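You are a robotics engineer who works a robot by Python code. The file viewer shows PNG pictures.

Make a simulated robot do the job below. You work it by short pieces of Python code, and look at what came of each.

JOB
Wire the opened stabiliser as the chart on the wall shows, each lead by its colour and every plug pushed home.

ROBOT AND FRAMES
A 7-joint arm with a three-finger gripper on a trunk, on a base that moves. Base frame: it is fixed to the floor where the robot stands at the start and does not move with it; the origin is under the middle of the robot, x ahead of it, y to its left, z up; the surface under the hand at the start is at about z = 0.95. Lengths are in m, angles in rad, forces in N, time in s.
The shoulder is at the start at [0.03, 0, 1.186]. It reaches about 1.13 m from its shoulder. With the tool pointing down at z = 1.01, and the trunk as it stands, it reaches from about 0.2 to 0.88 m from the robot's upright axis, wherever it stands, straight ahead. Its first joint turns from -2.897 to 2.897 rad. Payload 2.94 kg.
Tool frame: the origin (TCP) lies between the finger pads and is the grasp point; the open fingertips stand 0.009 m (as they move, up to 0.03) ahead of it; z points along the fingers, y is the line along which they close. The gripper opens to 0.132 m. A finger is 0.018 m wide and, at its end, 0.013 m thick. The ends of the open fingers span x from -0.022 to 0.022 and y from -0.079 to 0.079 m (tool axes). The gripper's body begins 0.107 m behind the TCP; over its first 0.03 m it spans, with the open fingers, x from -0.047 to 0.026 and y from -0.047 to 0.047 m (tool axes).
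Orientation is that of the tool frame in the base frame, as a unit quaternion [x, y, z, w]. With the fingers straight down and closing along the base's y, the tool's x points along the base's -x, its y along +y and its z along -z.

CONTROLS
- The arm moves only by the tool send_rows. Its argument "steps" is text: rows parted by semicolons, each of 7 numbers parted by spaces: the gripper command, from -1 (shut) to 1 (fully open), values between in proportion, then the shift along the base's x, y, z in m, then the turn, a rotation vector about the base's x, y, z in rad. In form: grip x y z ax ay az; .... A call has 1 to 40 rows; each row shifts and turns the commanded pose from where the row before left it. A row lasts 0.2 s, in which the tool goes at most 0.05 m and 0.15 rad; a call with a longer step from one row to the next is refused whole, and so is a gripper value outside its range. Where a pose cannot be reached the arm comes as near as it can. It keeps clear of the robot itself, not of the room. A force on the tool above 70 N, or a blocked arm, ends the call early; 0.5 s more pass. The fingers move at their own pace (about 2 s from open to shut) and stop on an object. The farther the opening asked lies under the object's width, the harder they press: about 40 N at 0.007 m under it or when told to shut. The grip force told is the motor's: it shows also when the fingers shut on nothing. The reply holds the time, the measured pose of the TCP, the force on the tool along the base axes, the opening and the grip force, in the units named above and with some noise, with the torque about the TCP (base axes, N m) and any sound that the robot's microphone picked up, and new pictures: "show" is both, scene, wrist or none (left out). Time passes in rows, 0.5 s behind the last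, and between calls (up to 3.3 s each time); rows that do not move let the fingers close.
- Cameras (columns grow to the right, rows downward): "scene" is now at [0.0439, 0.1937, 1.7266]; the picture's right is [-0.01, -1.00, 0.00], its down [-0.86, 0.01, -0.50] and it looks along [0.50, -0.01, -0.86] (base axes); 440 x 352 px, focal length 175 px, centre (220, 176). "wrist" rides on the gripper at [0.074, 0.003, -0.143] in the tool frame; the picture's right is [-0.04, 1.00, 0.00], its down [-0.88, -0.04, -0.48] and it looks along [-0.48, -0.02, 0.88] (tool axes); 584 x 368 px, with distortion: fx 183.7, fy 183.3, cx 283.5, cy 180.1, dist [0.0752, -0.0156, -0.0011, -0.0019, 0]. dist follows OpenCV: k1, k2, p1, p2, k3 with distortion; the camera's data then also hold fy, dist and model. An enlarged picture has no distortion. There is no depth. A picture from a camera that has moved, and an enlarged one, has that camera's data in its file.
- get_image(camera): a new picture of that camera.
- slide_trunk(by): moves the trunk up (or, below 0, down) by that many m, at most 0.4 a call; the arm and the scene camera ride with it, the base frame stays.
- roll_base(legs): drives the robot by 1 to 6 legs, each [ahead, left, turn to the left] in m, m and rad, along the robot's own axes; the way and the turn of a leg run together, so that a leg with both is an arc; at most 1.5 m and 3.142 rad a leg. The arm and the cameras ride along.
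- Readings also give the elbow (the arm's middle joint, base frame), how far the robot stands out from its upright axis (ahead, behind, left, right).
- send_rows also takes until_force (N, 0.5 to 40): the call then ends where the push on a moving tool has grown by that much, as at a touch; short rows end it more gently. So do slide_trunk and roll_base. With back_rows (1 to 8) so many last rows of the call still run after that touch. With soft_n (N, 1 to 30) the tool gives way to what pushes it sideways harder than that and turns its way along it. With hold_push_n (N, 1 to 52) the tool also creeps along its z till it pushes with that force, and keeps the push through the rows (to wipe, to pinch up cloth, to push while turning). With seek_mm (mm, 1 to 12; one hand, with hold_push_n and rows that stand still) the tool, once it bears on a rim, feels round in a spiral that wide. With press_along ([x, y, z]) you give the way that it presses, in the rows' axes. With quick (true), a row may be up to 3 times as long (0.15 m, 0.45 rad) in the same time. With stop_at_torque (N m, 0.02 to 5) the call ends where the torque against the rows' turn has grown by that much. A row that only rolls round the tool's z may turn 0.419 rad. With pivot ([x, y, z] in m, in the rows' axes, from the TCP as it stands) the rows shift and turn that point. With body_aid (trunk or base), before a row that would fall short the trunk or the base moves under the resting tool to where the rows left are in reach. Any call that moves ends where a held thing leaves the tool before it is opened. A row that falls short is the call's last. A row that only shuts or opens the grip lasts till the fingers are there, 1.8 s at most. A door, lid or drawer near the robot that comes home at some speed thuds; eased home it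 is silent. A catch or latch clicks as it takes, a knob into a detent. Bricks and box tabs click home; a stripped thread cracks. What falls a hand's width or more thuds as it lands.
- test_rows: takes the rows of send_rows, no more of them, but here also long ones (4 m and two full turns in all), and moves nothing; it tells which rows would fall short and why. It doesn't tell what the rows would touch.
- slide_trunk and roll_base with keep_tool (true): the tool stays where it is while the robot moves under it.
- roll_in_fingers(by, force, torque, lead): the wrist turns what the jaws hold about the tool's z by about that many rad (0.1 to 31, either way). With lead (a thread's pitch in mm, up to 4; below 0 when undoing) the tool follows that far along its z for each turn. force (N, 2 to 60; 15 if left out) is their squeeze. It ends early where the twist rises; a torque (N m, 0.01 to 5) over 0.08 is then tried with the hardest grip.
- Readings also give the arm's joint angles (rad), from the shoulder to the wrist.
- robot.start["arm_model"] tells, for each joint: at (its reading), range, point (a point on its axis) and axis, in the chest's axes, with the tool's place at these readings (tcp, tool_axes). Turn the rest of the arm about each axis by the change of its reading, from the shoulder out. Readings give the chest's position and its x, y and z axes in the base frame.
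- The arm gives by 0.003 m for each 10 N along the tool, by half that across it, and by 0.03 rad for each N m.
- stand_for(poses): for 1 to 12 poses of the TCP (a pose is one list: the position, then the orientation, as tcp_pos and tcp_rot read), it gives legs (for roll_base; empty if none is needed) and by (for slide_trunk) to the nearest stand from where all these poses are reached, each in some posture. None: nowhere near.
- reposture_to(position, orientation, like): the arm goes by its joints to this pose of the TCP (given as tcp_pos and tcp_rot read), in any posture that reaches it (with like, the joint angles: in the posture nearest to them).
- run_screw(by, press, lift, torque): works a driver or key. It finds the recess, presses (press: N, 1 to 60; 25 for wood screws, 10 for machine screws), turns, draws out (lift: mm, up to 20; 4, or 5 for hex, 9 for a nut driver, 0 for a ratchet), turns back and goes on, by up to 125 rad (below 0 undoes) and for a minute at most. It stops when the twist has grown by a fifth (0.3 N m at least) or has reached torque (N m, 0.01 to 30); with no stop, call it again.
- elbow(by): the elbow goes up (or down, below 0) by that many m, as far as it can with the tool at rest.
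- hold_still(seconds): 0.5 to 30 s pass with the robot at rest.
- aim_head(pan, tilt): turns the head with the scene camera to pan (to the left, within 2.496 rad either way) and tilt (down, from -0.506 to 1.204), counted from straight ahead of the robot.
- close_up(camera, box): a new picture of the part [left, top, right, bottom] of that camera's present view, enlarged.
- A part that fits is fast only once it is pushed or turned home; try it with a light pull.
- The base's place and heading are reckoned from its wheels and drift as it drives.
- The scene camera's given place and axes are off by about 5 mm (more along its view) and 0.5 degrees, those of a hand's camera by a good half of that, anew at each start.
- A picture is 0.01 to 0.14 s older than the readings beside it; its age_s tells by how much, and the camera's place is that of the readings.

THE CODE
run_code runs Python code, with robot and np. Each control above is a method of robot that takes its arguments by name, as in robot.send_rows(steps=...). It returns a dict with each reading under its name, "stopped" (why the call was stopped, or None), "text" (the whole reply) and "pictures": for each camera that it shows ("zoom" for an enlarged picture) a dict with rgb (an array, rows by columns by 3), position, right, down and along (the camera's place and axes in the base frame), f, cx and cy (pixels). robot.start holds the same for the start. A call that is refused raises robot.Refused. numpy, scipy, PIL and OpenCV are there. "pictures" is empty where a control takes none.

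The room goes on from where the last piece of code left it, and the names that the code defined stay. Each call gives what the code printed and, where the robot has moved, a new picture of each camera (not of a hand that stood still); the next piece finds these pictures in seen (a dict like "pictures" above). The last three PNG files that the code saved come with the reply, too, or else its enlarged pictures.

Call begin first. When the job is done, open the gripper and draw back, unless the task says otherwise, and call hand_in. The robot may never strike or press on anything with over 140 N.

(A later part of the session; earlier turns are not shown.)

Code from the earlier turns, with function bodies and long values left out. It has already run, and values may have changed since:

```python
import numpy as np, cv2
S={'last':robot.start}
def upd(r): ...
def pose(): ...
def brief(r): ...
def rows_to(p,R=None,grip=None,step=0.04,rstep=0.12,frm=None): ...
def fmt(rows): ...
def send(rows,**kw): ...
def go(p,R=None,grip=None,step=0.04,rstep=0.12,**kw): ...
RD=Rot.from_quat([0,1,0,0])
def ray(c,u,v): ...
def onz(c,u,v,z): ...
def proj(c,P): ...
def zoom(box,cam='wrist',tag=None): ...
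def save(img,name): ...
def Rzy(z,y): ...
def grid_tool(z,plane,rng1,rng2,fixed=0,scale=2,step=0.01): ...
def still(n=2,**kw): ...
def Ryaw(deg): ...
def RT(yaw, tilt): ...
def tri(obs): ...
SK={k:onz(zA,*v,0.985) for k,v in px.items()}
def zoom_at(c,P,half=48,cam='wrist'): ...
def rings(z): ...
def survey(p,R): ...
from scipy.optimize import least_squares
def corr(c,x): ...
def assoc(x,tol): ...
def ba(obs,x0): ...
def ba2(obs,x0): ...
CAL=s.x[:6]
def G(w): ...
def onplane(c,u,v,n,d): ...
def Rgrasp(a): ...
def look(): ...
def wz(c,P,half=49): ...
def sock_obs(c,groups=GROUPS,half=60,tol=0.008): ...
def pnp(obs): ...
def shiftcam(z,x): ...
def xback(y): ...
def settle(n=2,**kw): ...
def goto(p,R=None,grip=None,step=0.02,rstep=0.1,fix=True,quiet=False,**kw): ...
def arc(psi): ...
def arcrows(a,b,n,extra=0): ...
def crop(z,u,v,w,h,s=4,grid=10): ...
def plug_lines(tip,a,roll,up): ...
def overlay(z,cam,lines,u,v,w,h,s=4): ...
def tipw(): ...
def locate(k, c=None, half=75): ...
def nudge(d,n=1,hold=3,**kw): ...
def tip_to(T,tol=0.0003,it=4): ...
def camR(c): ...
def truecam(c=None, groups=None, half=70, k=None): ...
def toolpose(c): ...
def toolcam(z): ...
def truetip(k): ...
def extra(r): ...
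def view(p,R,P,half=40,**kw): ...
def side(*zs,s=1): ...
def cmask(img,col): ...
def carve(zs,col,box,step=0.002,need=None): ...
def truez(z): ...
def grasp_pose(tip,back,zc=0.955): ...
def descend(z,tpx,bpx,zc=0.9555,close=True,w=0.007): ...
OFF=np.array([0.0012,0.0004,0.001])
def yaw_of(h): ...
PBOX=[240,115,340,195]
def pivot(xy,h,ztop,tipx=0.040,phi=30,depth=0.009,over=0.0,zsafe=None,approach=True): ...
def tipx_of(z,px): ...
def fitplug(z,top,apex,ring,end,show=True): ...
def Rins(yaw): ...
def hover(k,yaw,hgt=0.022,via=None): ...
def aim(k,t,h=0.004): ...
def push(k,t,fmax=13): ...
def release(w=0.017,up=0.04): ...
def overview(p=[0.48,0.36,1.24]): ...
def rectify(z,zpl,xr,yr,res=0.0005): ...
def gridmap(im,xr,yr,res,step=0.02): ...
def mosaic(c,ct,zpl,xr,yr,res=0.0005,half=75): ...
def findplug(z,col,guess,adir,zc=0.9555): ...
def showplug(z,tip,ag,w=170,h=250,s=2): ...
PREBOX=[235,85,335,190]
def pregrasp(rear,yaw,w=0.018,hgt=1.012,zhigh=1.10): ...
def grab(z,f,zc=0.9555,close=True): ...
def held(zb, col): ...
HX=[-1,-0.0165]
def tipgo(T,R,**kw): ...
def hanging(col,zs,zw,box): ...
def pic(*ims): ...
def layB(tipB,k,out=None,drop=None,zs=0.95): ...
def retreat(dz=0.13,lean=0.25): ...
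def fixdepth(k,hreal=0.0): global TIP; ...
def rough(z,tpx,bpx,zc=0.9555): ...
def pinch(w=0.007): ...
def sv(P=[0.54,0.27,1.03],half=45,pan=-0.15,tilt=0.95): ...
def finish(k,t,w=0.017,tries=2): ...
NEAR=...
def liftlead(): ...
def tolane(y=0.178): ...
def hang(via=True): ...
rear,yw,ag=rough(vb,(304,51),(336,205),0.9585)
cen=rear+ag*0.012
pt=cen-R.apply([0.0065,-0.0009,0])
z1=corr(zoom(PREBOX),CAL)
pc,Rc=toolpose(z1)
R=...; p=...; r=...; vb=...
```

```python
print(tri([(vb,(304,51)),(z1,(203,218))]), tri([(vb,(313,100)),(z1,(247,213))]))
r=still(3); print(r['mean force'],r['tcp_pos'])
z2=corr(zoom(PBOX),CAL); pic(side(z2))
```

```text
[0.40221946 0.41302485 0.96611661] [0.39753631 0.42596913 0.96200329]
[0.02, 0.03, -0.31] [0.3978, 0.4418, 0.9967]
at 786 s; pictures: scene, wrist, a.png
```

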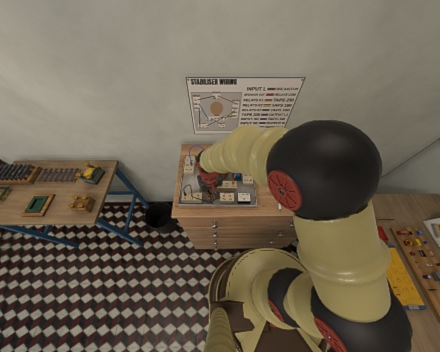

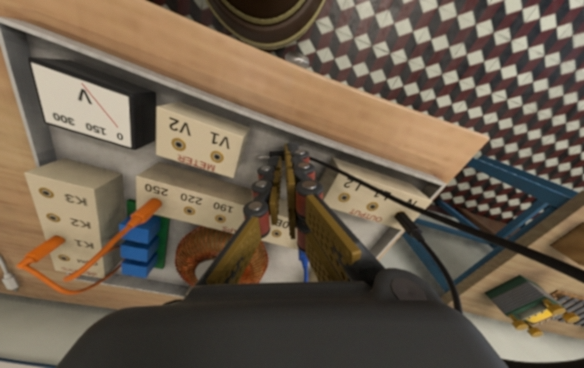

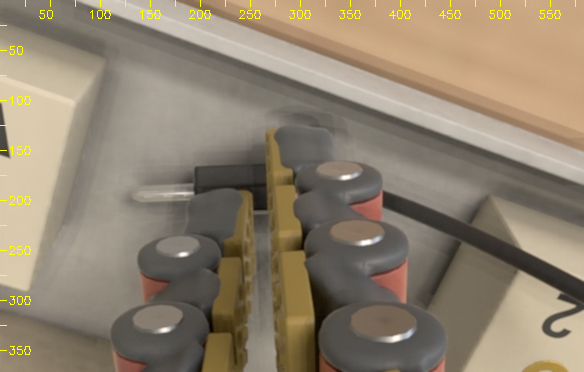

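```python
r=nudge([0,0,-0.0012]); print(r['mean force'],r['tcp_pos'])
r=send([[S['grip'],0.013/8,-0.004/8,0,0,0,np.radians(-12)/8]]*8,until_force=8); r=still(3); print(r['mean force'],r['tcp_pos'])
nudge([0,0,0.03],n=5)
p,R=pose(); goto([p[0],p[1],1.14],R,fix=False,quiet=True,until_force=4)
vb=view([0.405,0.45,1.14],RT(97,0),[0.405,0.44,0.96],49,grip=G(0.02))
pic(side(vb))
```

```text
[-0.53, 0.4, 2.96] [0.3986, 0.44, 0.9956]
[-0.86, 0.18, 2.09] [0.4099, 0.437, 0.9961]
at 801 s; pictures: scene, wrist, a.png
```

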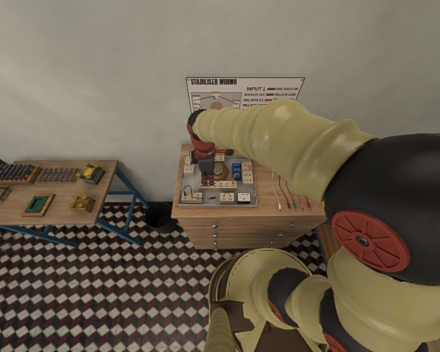

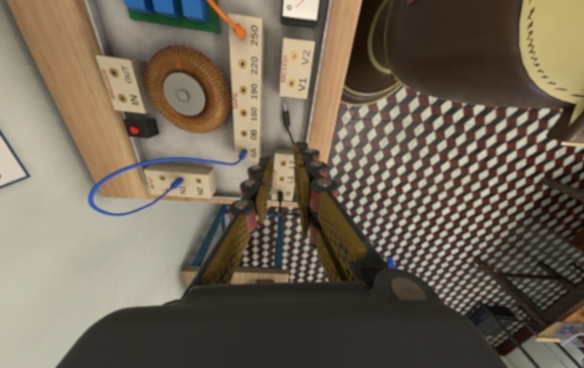

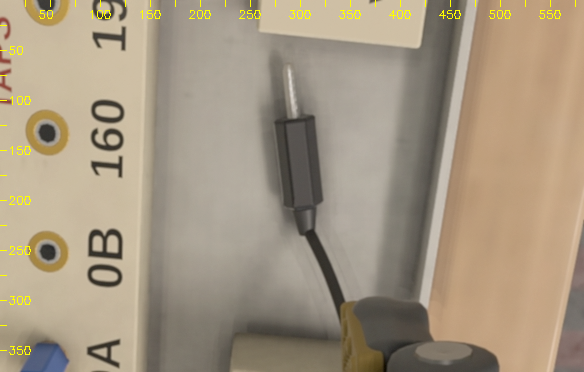

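```python
ZF=0.9615
rear,yw,ag=rough(vb,(287,64),(307,233),ZF); print(rear)
z=pregrasp(rear,yw,w=0.022,hgt=1.024,zhigh=1.12)
pic(side(z,s=2))
```

```text
tip [0.4091 0.4083 0.9615] len 0.0454 yaw 101.8
[0.40136431 0.44551145 0.9615    ]
at 805 s; pictures: scene, wrist, a.png
```

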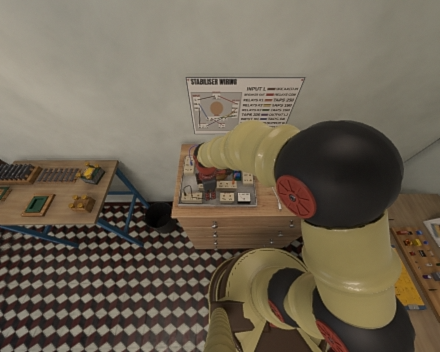

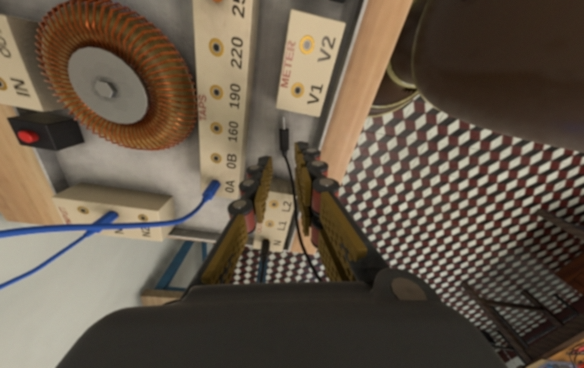

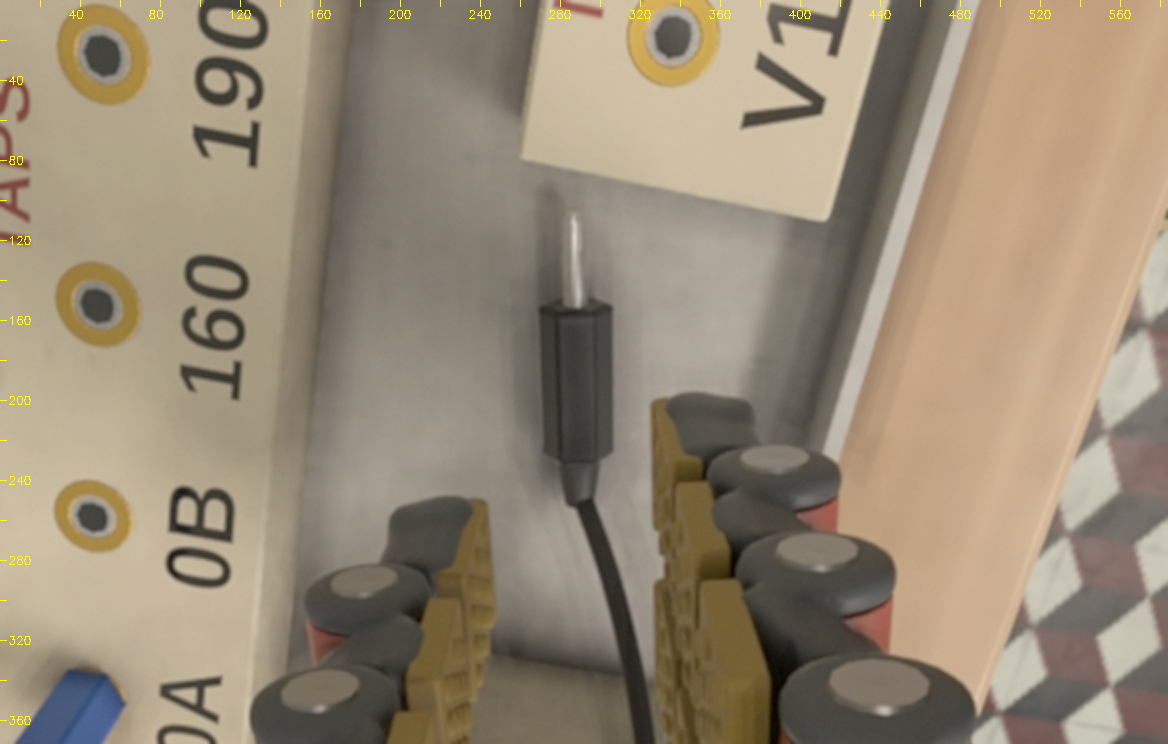

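```python
za,zb2=descend(z,(287,105),(289,252),ZF)
ims=[crop(za,280,190,200,260,2)]
if zb2: ims.append(crop(zb2,280,190,200,260,2))
pic(*ims)
```

```text
len 0.0458 d [-0.0004 -0.0002 -0.0379] rv [-0.003  0.004 -0.023]
touch True [0.3999, 0.4494, 0.9883]
at 809 s; pictures: scene, wrist, a.png
```

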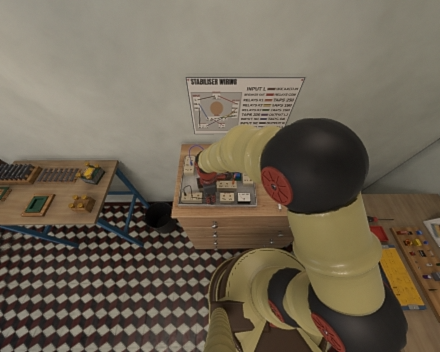

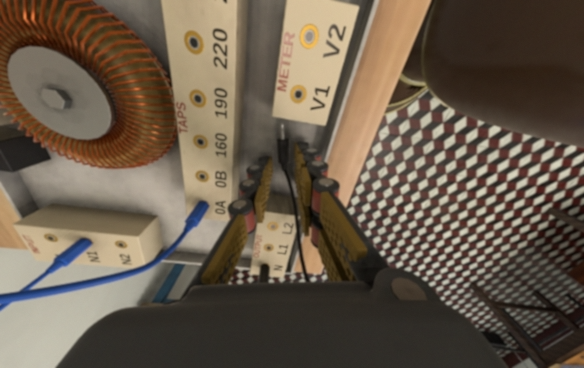

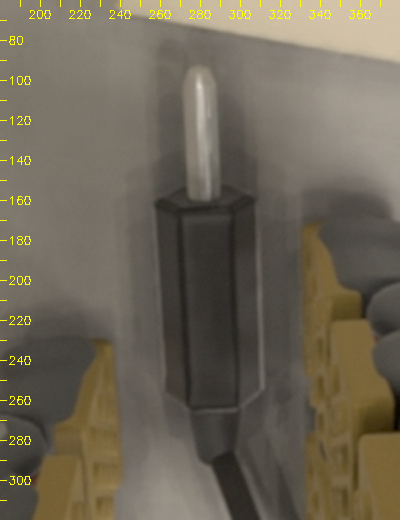

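```python
zb2=pinch()
ims=[crop(zb2,280,190,200,260,2)]
tx=0.0405
p,R=pose(); goto(p+[0,0.005,0.03],R,fix=False,quiet=True,step=0.006)
HY=[0.0165,-1]
zp=pivot([0.402,0.3972],HY,0.990,tipx=tx,depth=0.009,over=2)
ims.append(crop(zp,258,170,110,200))
pic(*ims)
```

```text
t 812.2 pos [0.3996, 0.4479, 1.0087] rot [0.772, -0.636, 0.001, 0.0] F [0.0, 0.2, 0.8] T [-0.01, -0.01, 0.01] w 0.0115 ff 21.4 stop None
end of arc [-0.14, 3.27, 1.46] 0.0101 18.1
t 826.5 pos [0.401, 0.3946, 1.0726] rot [0.688, -0.677, -0.187, -0.184] F [-0.4, 0.5, -0.5] T [-0.01, -0.03, 0.02] w 0.0101 ff 17.0 stop None
at 827 s; pictures: scene, wrist, a.png
```

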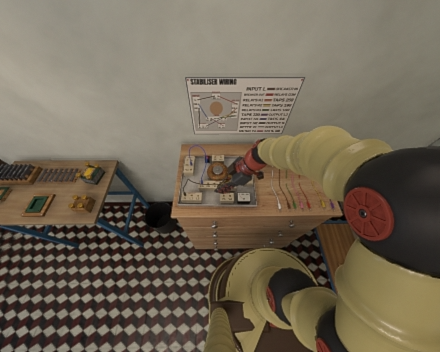

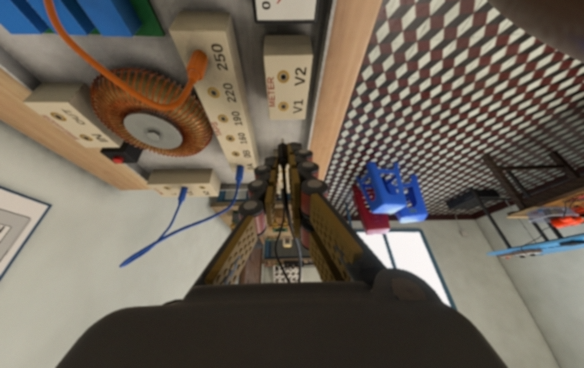

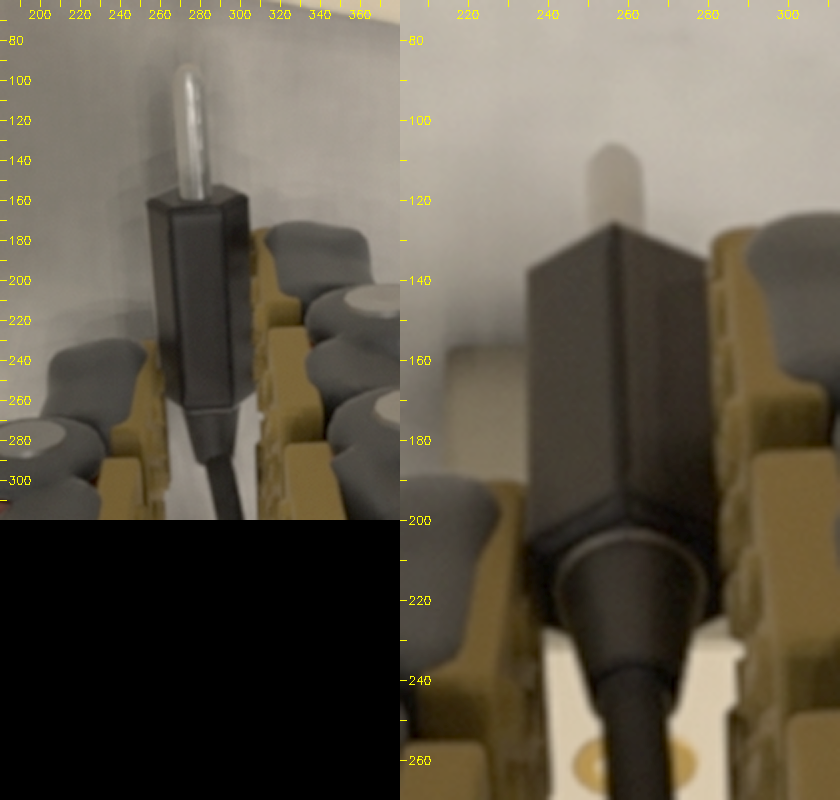

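```python
TIP,a=fitplug(zp,(256.5,105.5),(256.5,125),(260.5,217),(262,244))
tipgo([0.40,0.42,1.15],Rins(70))
tipgo([0.42,0.50,1.22],Rins(0))
tipgo([0.52,0.60,1.19],Rins(-80))
tipgo([0.555,0.585,1.07],Rins(-100),step=0.006,until_force=3)
tipgo(SK['N2']+[0,0,0.022],Rins(-100),step=0.005,until_force=3); t=truetip('N2')
z=corr(zoom(PBOX),CAL); zw=corr(zoom([170,60,400,250]),CAL)
pic(crop(z,258,170,110,186,2),zw['rgb'])
```

```text
pinch [ 6.7 -0.8 24.6] alpha [18.5 -1.2] tip [17.4 -1.5 56.8] res [-0.   0.3 -0.5  0.2  0.1 -0.1  0.2  0.1  0.1]
  true tip 5 [ 1.66 -1.24 22.06] axis [-0.002 -0.004 -1.   ]
at 849 s; pictures: scene, wrist, a.png
```

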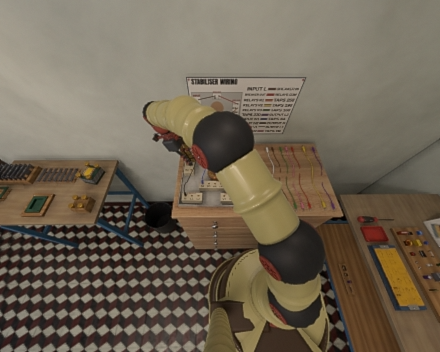

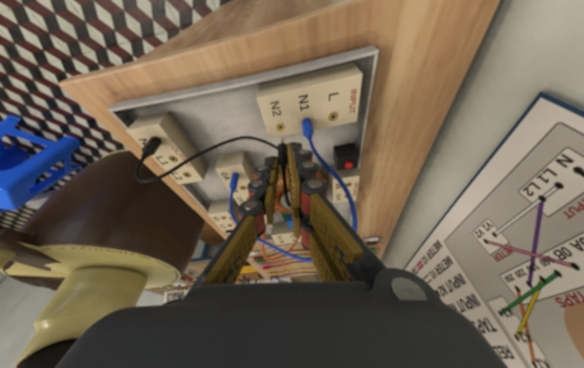

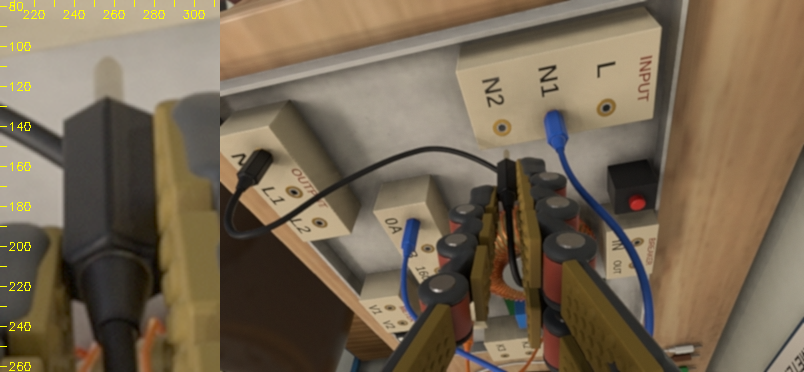

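```python
ok,ims=finish('N2',t,w=0.015)
if ok and retreat(0.14,0.35):
    goto([0.52,0.52,1.24],RT(-20,0),fix=False,quiet=True,step=0.02)
    va=view([0.52,0.44,1.22],RT(0,5),[0.50,0.48,1.0],110); ims.append(va['rgb'])
pic(*ims)
```

```text
true tip 4 [ 0.44 -0.19  3.53] axis [-0.002 -0.004 -1.   ]
  depth 3.1 [-1.43, -0.49, 2.59] None
  depth 7.7 [-1.49, -1.15, 4.21] []
  depth 10.8 [-2.04, -2.17, 8.9] []
  depth 12.5 [-2.78, -1.62, 7.93] []
  depth 14.2 [-1.51, -2.44, 7.67] ['heard: snap']
  depth 14.5 [-1.18, -3.07, 12.96] []
HOME
t 865.7 pos [0.5496, 0.549, 1.0777] rot [0.758, 0.632, -0.116, 0.11] F [-0.4, -0.3, -0.2] T [0.03, -0.01, 0.02] w 0.0153 ff 0.0 stop None
[]
retreat None [0.5585, 0.5965, 1.2167] []
at 878 s; pictures: scene, wrist, a.png
```

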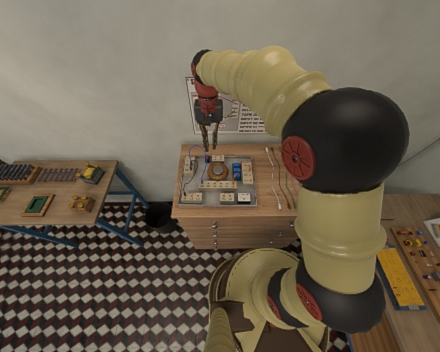

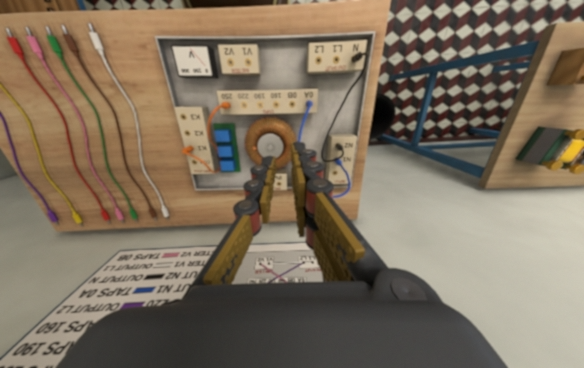

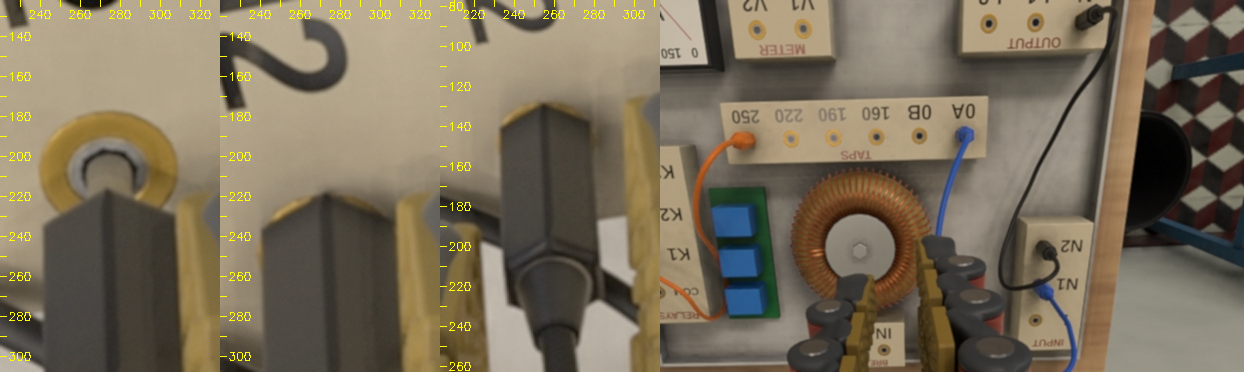

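```python
goto([0.44,0.15,1.22],RD,fix=False,quiet=True,step=0.03)
z=pregrasp(NEAR['brown']+[0.013,0,0],0,w=0.016)
f=findplug(z,'brown',NEAR['brown'],[-1,0])
pic(crop(z,285,190,240,260,2),showplug(z,f[0],f[1],w=200,h=260,s=2) if f else z['rgb'])
```

```text
body [0.3631 0.0718] len 26.1 wid 11.3 yaw 2.4
at 886 s; pictures: scene, wrist, a.png
```

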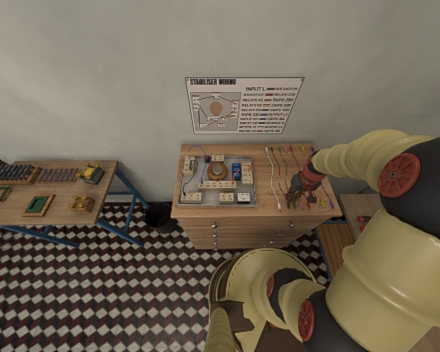

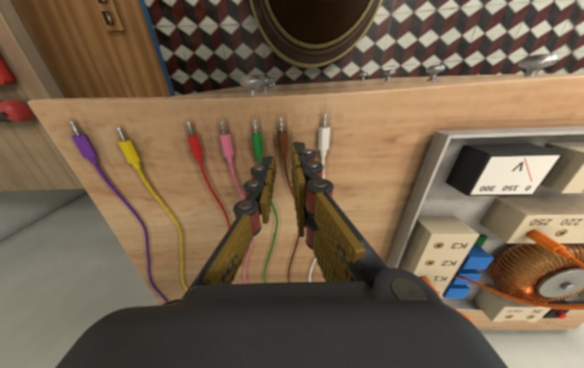

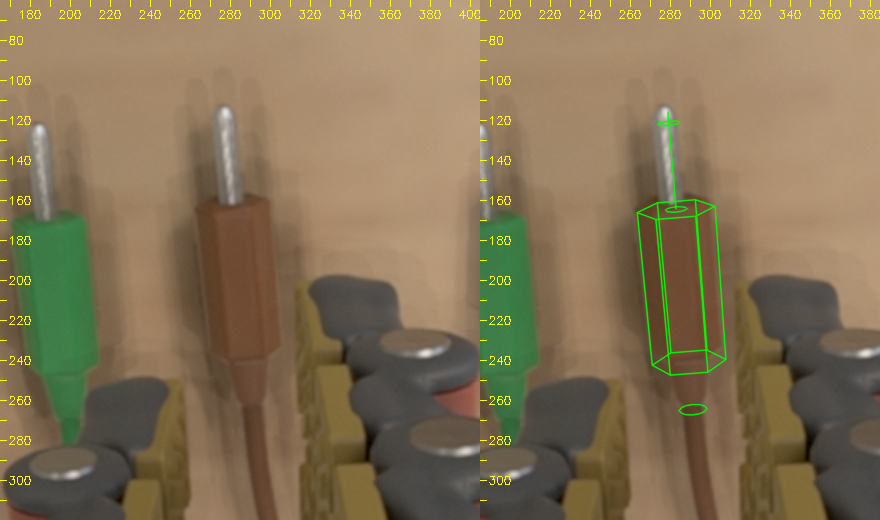

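```python
def tip_px(zb):
    # top of the bright pin in the hand picture
    im=zb['rgb'].astype(float); sub=im[60:150,268:284]; sat=(sub.max(2)-sub.min(2))/(sub.max(2)+1); s=sat.min(1)
    bg=np.median(s[:15]); pin=np.median(s[55:80]); k=np.nonzero(s<(bg+pin)/2)[0]
    return 60+k[0] if len(k) and bg-pin>0.08 else None
def getA(z,tpx,bpx,over=3):
    za,zb=descend(z,tpx,bpx); ims=[crop(za,280,190,140,260,2)]
    if zb is None: return None,ims
    ims.append(crop(zb,280,190,140,260,2))
    v=tip_px(zb); tx=tipx_of(zb,(275.5,v)) if v else None; print('tip row',v,tx,S['last']['grip_width'])
    if tx is None or not(0.038<tx<0.043) or not(0.0095<S['last']['grip_width']<0.0125): return None,ims
    liftlead(); tolane()
    zp=pivot([0.4185,0.283],HX,0.986,tipx=tx,depth=0.008,over=over)
    if zp is not None: ims.append(crop(zp,258,170,110,200))
    return zp,ims
zp,ims=getA(z,(277,112),(290,261))
pic(*ims)
```

```text
len 0.0458 d [ 0.0005  0.0007 -0.0325] rv [-0.002 -0.003  0.046]
touch True [0.3755, 0.0744, 0.9792]
t 894.1 pos [0.3756, 0.0734, 0.9995] rot [-0.022, 1.0, -0.002, -0.001] F [1.1, 0.1, -0.5] T [-0.01, 0.0, 0.01] w 0.0116 ff 21.0 stop None
tip row 98 0.03928264516162221 0.0116
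end of arc [2.67, 0.04, 0.63] 0.0101 17.0
t 934.7 pos [0.413, 0.2845, 1.069] rot [-0.01, 0.965, 0.002, 0.261] F [0.6, 0.2, 0.0] T [0.02, 0.0, -0.02] w 0.0101 ff 17.4 stop None
at 935 s; pictures: scene, wrist, a.png
```

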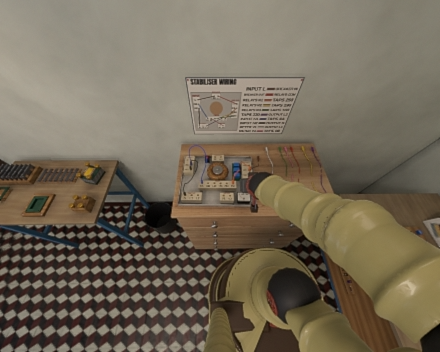

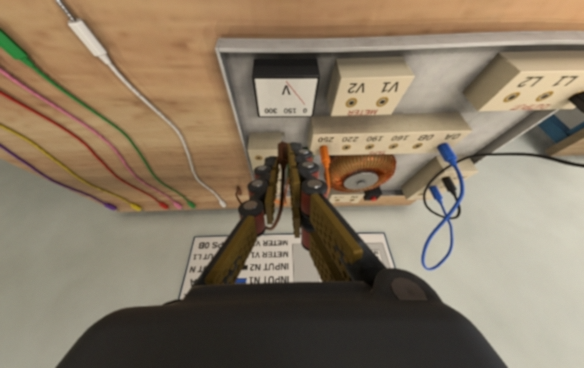

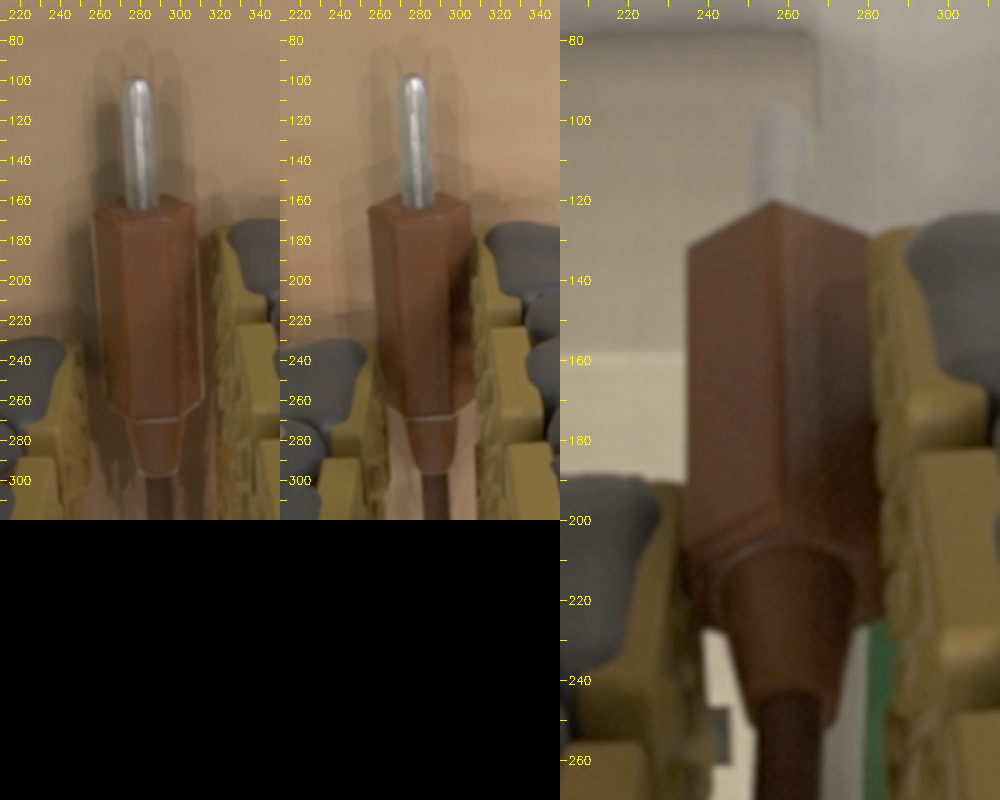

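```python
TIP,a=fitplug(zp,(257.5,95.5),(256.5,119.5),(259.5,218.5),(260.5,247.5))
hang()
def layB(tipB,k,yaw_end,out=0.046,drop=0.243,zs=0.95,zend=1.04):
    h=np.r_[SK[k][:2]-np.array(tipB),0]; dist=np.linalg.norm(h); h/=dist; yaw=yaw_of(h); print('lay yaw',yaw,'dist',dist)
    R=Rins(yaw); T=np.array([tipB[0],tipB[1],zs+drop])+h*out
    tipgo(T+[0,0,0.08],R,step=0.008); upd(robot.hold_still(seconds=1.5))
    tipgo(T+[0,0,0.004],R,step=0.005)
    tipgo(T+h*0.03+[0,0,-0.004],R,step=0.003)
    tipgo(T+h*0.10+[0,0,-0.04],R,step=0.005)
    zl=corr(zoom([200,10,370,170]),CAL)
    tipgo(np.r_[SK[k][:2]-h[:2]*0.03,zend+0.04],Rins((yaw+yaw_end)/2),step=0.008)
    tipgo(np.r_[SK[k][:2],zend],Rins(yaw_end),step=0.006,until_force=3)
    tipgo(SK[k]+[0,0,0.02],Rins(yaw_end),step=0.005,until_force=3)
    t=truetip(k); z=corr(zoom(PBOX),CAL); zw=corr(zoom([170,60,400,250]),CAL)
    return t,[zl['rgb'],crop(z,258,170,110,186,2),zw['rgb']]
t,ims=layB([0.62,0.135],'IN',0)
pic(*ims)
```

```text
pinch [ 6.7 -1.  24.5] alpha [23.4 -0.3] tip [20.2 -1.1 55.7] res [-0.   0.2 -0.2  0.2 -0.2 -0.1  0.3  0.  -0.1]
lay yaw -92.08862824739705 dist 0.28750238097754377
  true tip 2 [ 0.61  0.98 19.94] axis [ 0.     0.001 -1.   ]
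at 970 s; pictures: scene, wrist, a.png
```

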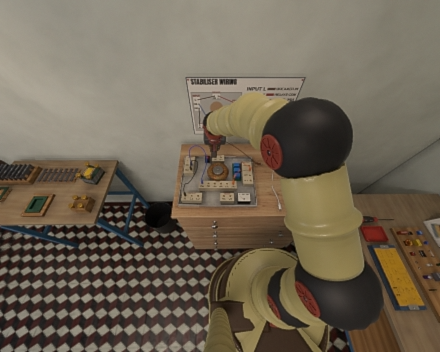

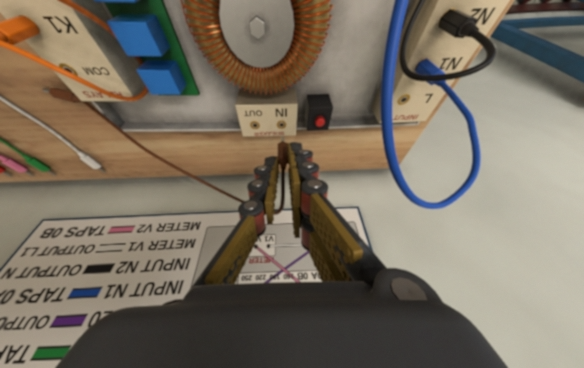

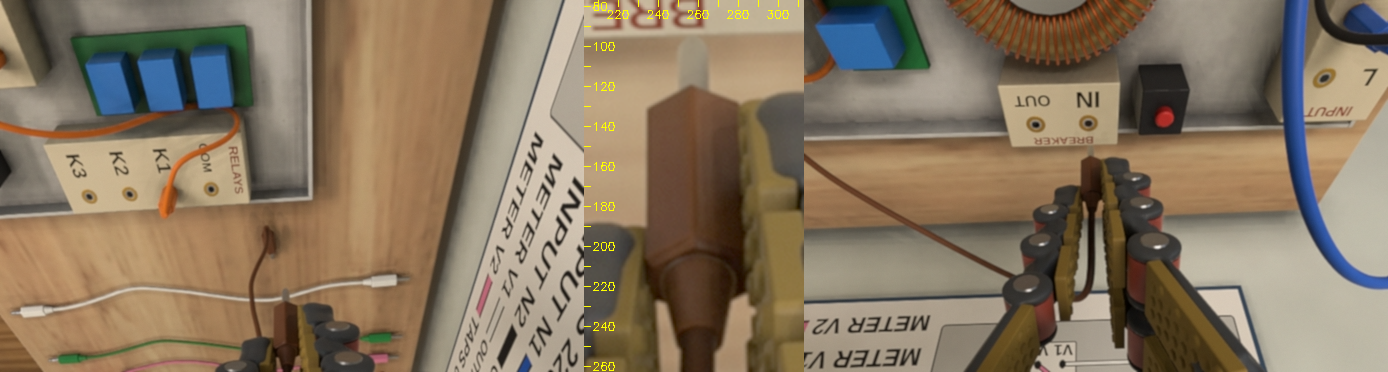

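```python
ok,ims=finish('IN',t,w=0.016)
if ok and retreat(0.13,0.2):
    goto([0.60,0.28,1.22],RT(40,0),fix=False,quiet=True,step=0.02)
    vb=view([0.61,0.20,1.15],RT(90,0),[0.61,0.19,0.96],60); ims.append(side(vb))
pic(*ims)
```

```text
depth 5.2 [1.18, -0.48, 2.9] None
  depth 8.5 [1.67, -0.29, 2.68] []
  depth 8.7 [-0.52, -0.8, 4.79] []
  depth 10.0 [-1.48, -1.32, 8.29] []
  depth 10.8 [-0.48, -1.51, 10.18] []
  depth 14.8 [1.02, -1.65, 7.5] ['heard: snap']
  depth 13.9 [1.12, -1.54, 9.61] []
  depth 13.9 [0.38, -2.26, 13.49] []
HOME
t 989.3 pos [0.629, 0.4217, 1.0744] rot [-0.001, 0.979, 0.003, 0.203] F [0.3, 0.1, -0.2] T [-0.02, -0.01, 0.05] w 0.0159 ff 0.0 stop None
[]
retreat None [0.6028, 0.4226, 1.2044] []
at 1001 s; pictures: scene, wrist, a.png
```

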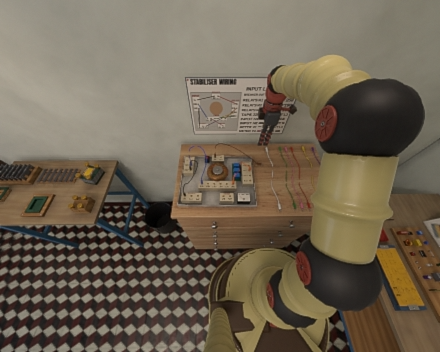

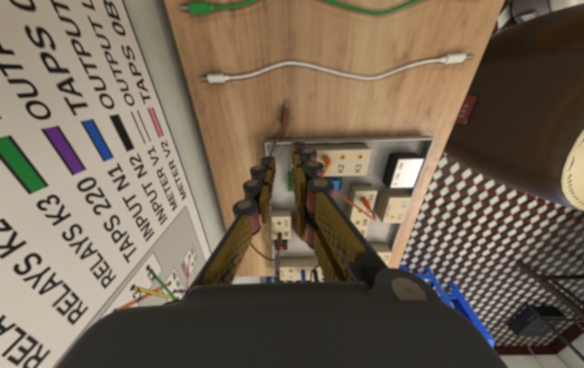

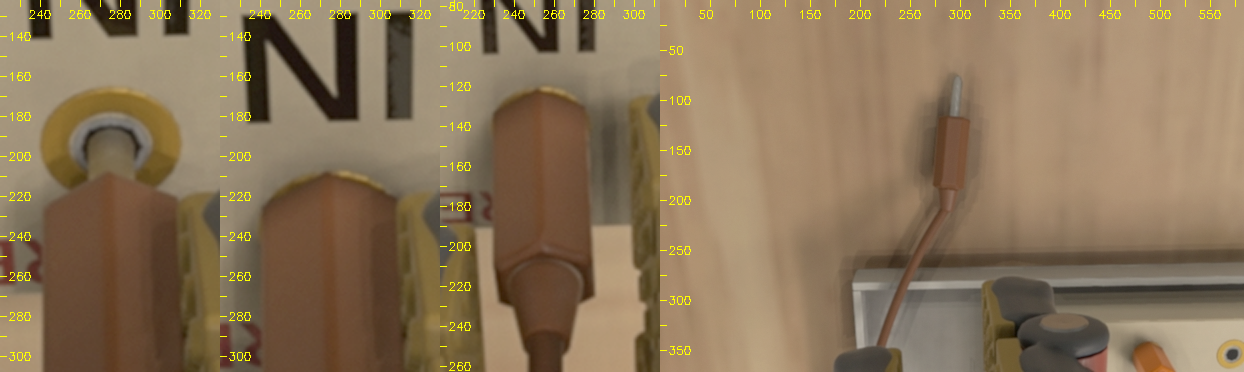

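```python
rear,yw,ag=rough(vb,(297,73),(288,208)); print(rear, onz(vb,400,266,0.974), onz(vb,400,255,0.95))
z=pregrasp(rear,yw,w=0.022,hgt=1.02,zhigh=1.12)
pic(side(z,s=2))
```

```text
tip [0.6065 0.1543 0.9555] len 0.0455 yaw 84.1
[0.61040237 0.19206191 0.9555    ] [0.57188979 0.217299   0.974     ] [0.56917871 0.21994142 0.95      ]
at 1005 s; pictures: scene, wrist, a.png
```

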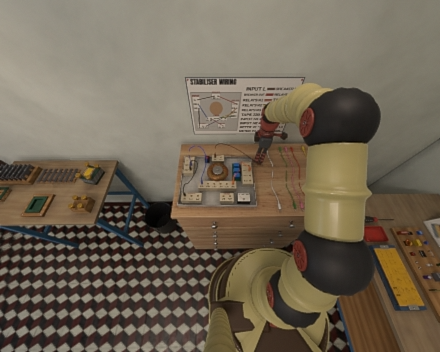

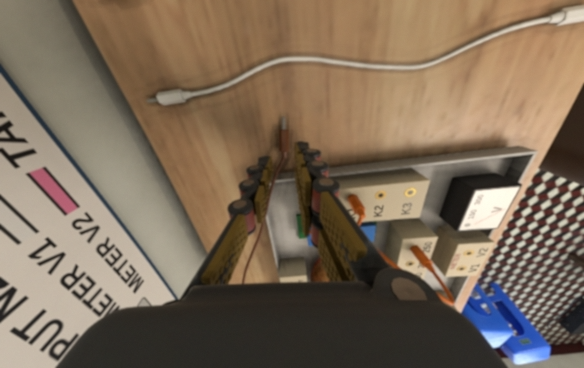

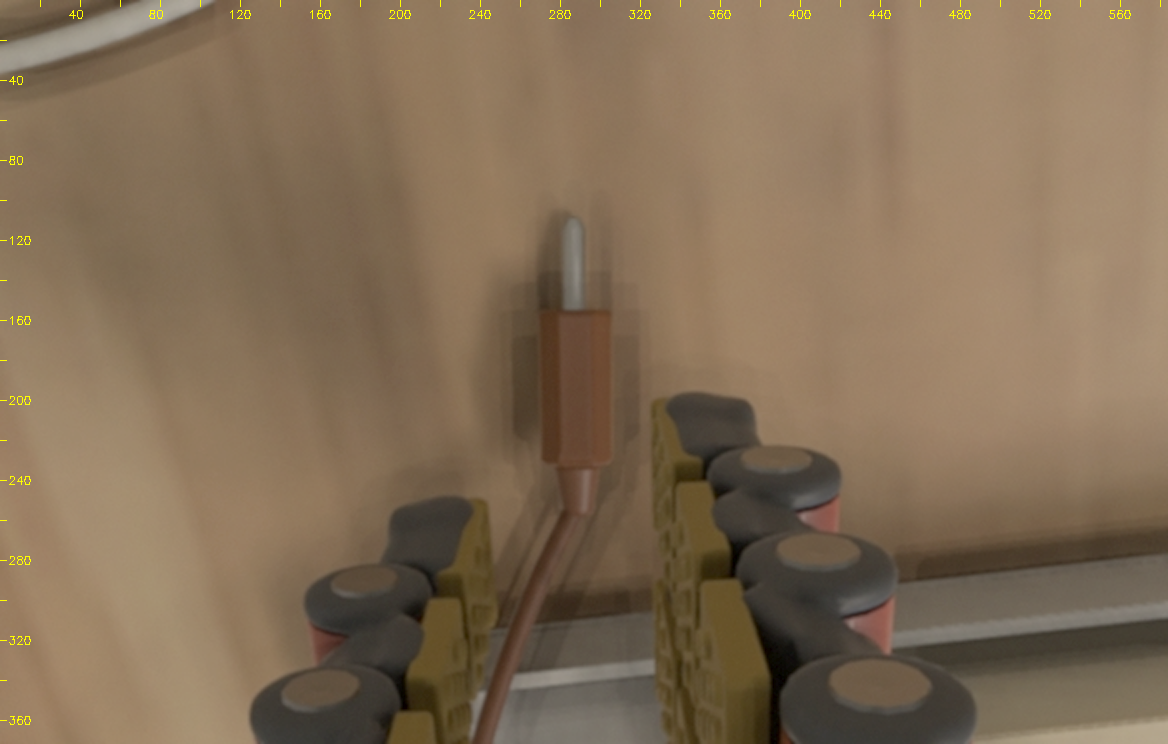

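```python
print(onz(z,300,309,0.951),onz(z,300,335,0.975), tri([(vb,(297,73)),(z,(286.5,107))]),tri([(vb,(288,208)),(z,(289,256))]))
za,zb2=descend(z,(286.5,107),(289,256),close=False)
pic(crop(za,280,200,160,260,3))
```

```text
[0.61242371 0.22419639 0.951     ] [0.61241601 0.22163639 0.975     ] [0.60672278 0.1537235  0.96098838] [0.61167476 0.19602938 0.97078953]
len 0.0477 d [-0.0006  0.0014 -0.0427] rv [-0.004 -0.001 -0.02 ]
touch True [0.6105, 0.1975, 0.9792]
at 1010 s; pictures: scene, wrist, a.png
```

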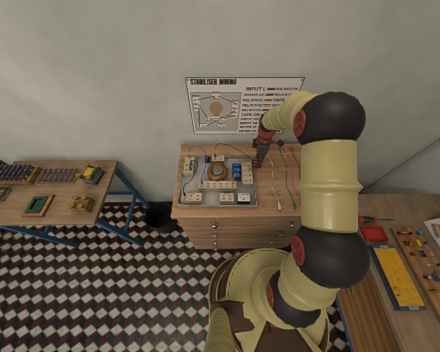

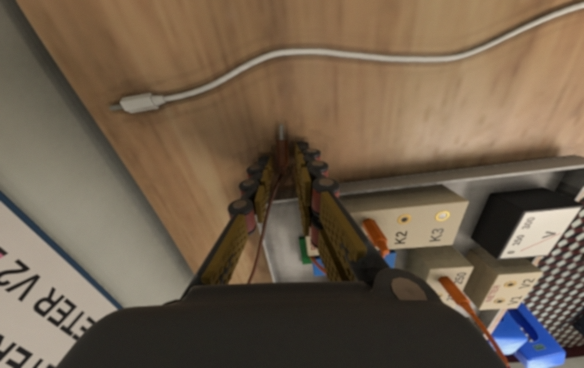

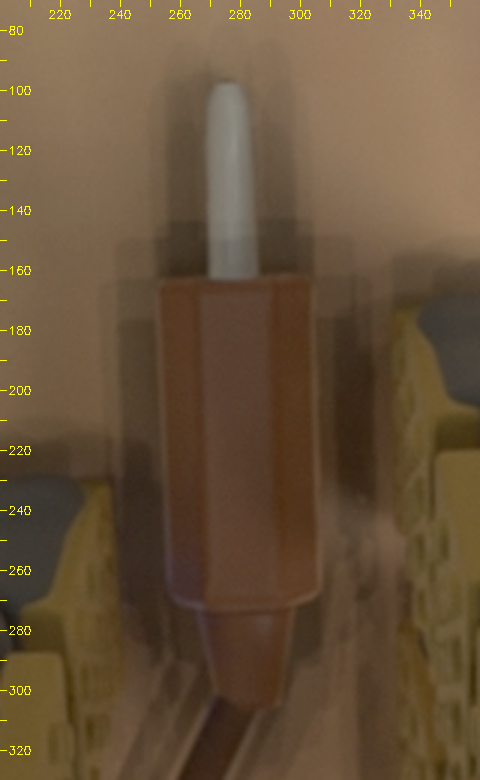

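```python
print(onplane(toolcam(za),280.5,269,[0,0,1],0.0184), onplane(toolcam(za),275.5,104,[0,0,1],0.0276))
p,R=pose(); nudge(R.apply([0.0015,0,0])+[0,0,0.0004])
zb2=pinch()
pic(crop(zb2,280,200,160,260,3))
```

```text
[ 0.00295745 -0.00173112  0.0184    ] [ 0.03739232 -0.00148639  0.0276    ]
t 1014.0 pos [0.6107, 0.1943, 0.999] rot [-0.661, 0.751, -0.001, -0.003] F [0.8, 0.6, -0.9] T [0.01, 0.02, 0.0] w 0.0112 ff 21.9 stop None
at 1014 s; pictures: scene, wrist, a.png
```

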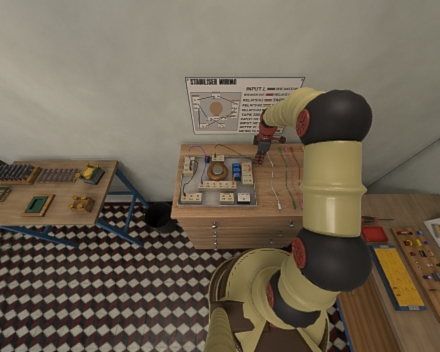

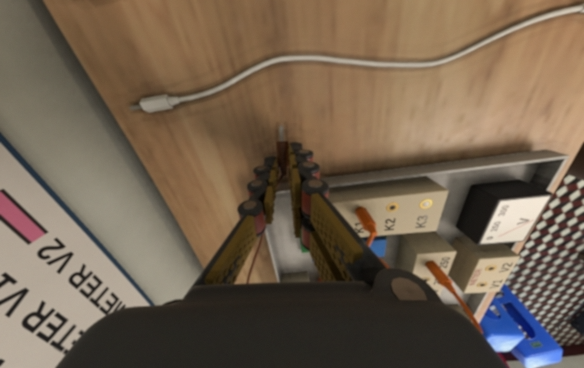

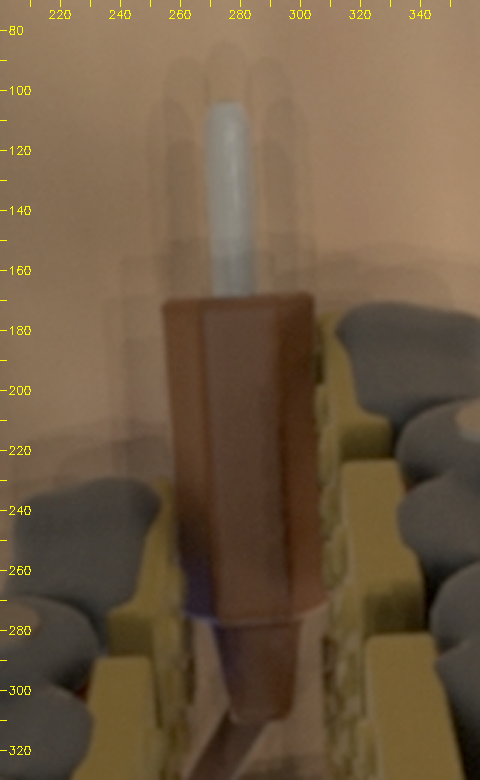

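```python
def pivot2(xy,h,ztop,cen_t,pin_t,phi=30,depth=0.009,over=0.0):
    h=np.array([h[0],h[1],0.]);h/=np.linalg.norm(h)
    cen_t=np.array([cen_t[0],-0.0009,cen_t[1]]); pin_t=np.array([pin_t[0],-0.0009,pin_t[1]])
    Rp=RT(yaw_of(h),-phi); v=cen_t-pin_t; L=np.linalg.norm(v); psi0=phi+np.degrees(np.arctan2(v[2],v[0]))
    cen=np.array([xy[0],xy[1],ztop-depth])-h*0.0016+OFF
    pp=cen-Rp.apply(cen_t)
    goto(pp-h*0.006+[0,0,0.04],Rp,step=0.012,rstep=0.08,fix=False,quiet=True)
    r=goto(pp-h*0.006,Rp,step=0.005,until_force=4,fix=False,quiet=True)
    if r['stopped']: print('STOPPED on the way down'); return None
    p,R=pose(); d=pp+h*0.0008-p
    def arc(psi):
        psi=np.radians(psi); return -L*np.cos(psi)*h+np.array([0,0,L*np.sin(psi)])
    ps=np.linspace(psi0,90+over,19)
    rows=[[S['grip'],*(d/4),0,0,0]]*4+[[S['grip'],*(arc(ps[i+1])-arc(ps[i])-h*0.0008/18),0,0,0] for i in range(18)]
    r=send(rows,until_force=12)
    if r['stopped']: print('STOPPED in the arc'); brief(r); return None
    r=still(3); print('end of arc',r['mean force'],r['grip_width'],r['finger_force'])
    r=send([[S['grip'],*(-h*0.0015),0,0,0]]*2+[[S['grip'],0,0,0.008,0,0,0]]*4); r=still(2); brief(r)
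    return corr(zoom(PBOX),CAL)
p,R=pose(); goto(p+[0.01,0.005,0.03],R,fix=False,quiet=True,step=0.006)
goto([0.67,0.22,1.04],RT(45,-15),step=0.008,fix=False,quiet=True)
zp=pivot2([xback(0.30)-0.001,0.30],HX,0.975,(0.0361,0.0278),(0.0059,0.0196),over=5)
pic(crop(zp,258,170,110,200))
```

```text
end of arc [4.65, -0.6, -0.95] 0.0099 18.7
t 1030.8 pos [0.6463, 0.3031, 1.0507] rot [-0.007, 0.966, 0.001, 0.257] F [0.2, -0.1, -0.9] T [0.03, -0.02, 0.02] w 0.0099 ff 18.4 stop None
at 1031 s; pictures: scene, wrist, a.png
```

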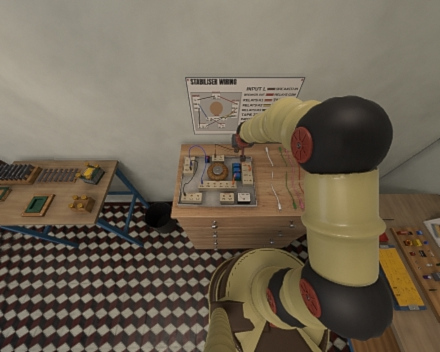

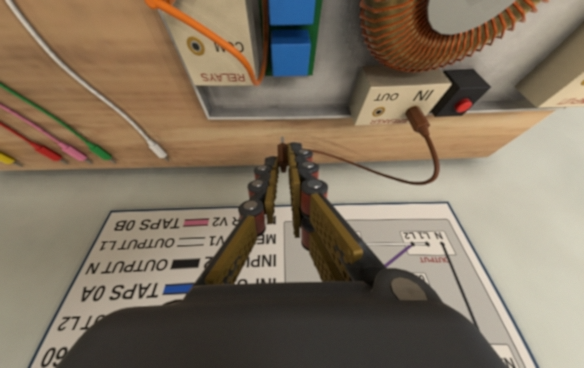

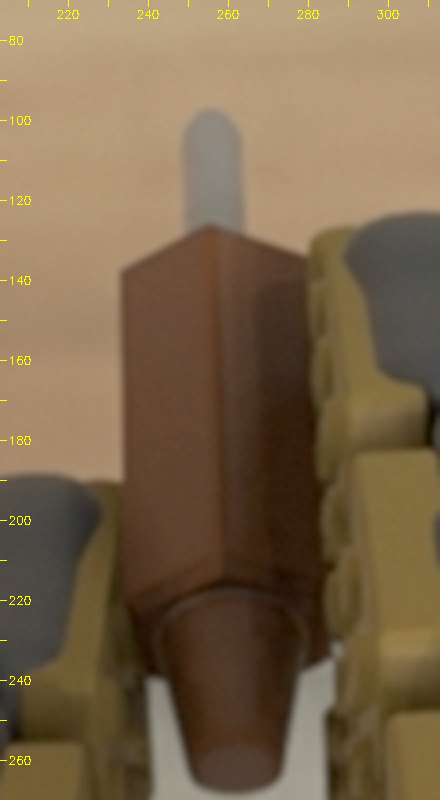

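```python
def fitplug(z,top,apex,ring,end,pz=0.0245):
    tc=toolcam(z); rp=0.0016*tc['f']/0.205
    def unpack(x):
        al,be=x[3],x[4]; a=np.array([np.sin(al)*np.cos(be),np.sin(be),np.cos(al)*np.cos(be)]); return x[:3]+a*0.034,a
    def res(x):
        tip,a=unpack(x); e1=np.array([1,0,0.])-a*a[0]; e1/=np.linalg.norm(e1)
        q=proj(tc,[tip-a*0.0016,tip-a*0.0142+e1*0.0056,tip-a*0.038,tip-a*0.046])
        o=list(q[0]-(top[0],top[1]+rp))
        if apex is not None: o+=[q[1,1]-apex[1]]
        if ring is not None: o+=list((q[2]-ring)/1.3)
        if end is not None: o+=list((q[3]-end)/1.3)
        return np.r_[o,(x[2]-pz)/0.0007,(x[1]+0.0009)/0.001]
    s=least_squares(res,[0.006,-0.001,pz,0.45,0],x_scale=[1e-3]*3+[0.02]*2)
    tip,a=unpack(s.x); print('pinch',(s.x[:3]*1000).round(1),'alpha',np.degrees(s.x[3:]).round(1),'tip',(tip*1000).round(1),'res',np.abs(s.fun).max().round(1))
    return tip,a
TIP,a=fitplug(zp,(255.5,97),(255.5,126),(260.5,231),(262,262),pz=0.019)
print('clear',0.02*1000-((np.array([0.0215,0,0.029])-(TIP-a*0.034))@a)*1000)
tipgo([0.68,0.32,1.12],Rins(0))
tipgo([0.68,0.44,1.20],Rins(-20))
tipgo([0.68,0.58,1.17],Rins(-90))
tipgo([0.67,0.59,1.06],Rins(-90),step=0.006,until_force=3)
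tipgo([0.615,0.56,1.03],Rins(-90),step=0.005,until_force=3)
def hov(k,yaw,hh=0.02):
    tipgo(SK[k]+[0,0,hh],Rins(yaw),step=0.005,until_force=3); t=truetip(k)
    z=corr(zoom(PBOX),CAL); zw=corr(zoom([170,60,400,250]),CAL)
    return t,[crop(z,258,170,110,186,2),zw['rgb']]
t,ims=hov('L',-90)
pic(*ims)
```

```text
pinch [ 6.5 -0.8 19.1] alpha [26.3 -1.1] tip [21.5 -1.5 49.6] res 0.8
clear 4.515644191182163
at 1054 s; pictures: scene, wrist, a.png
```

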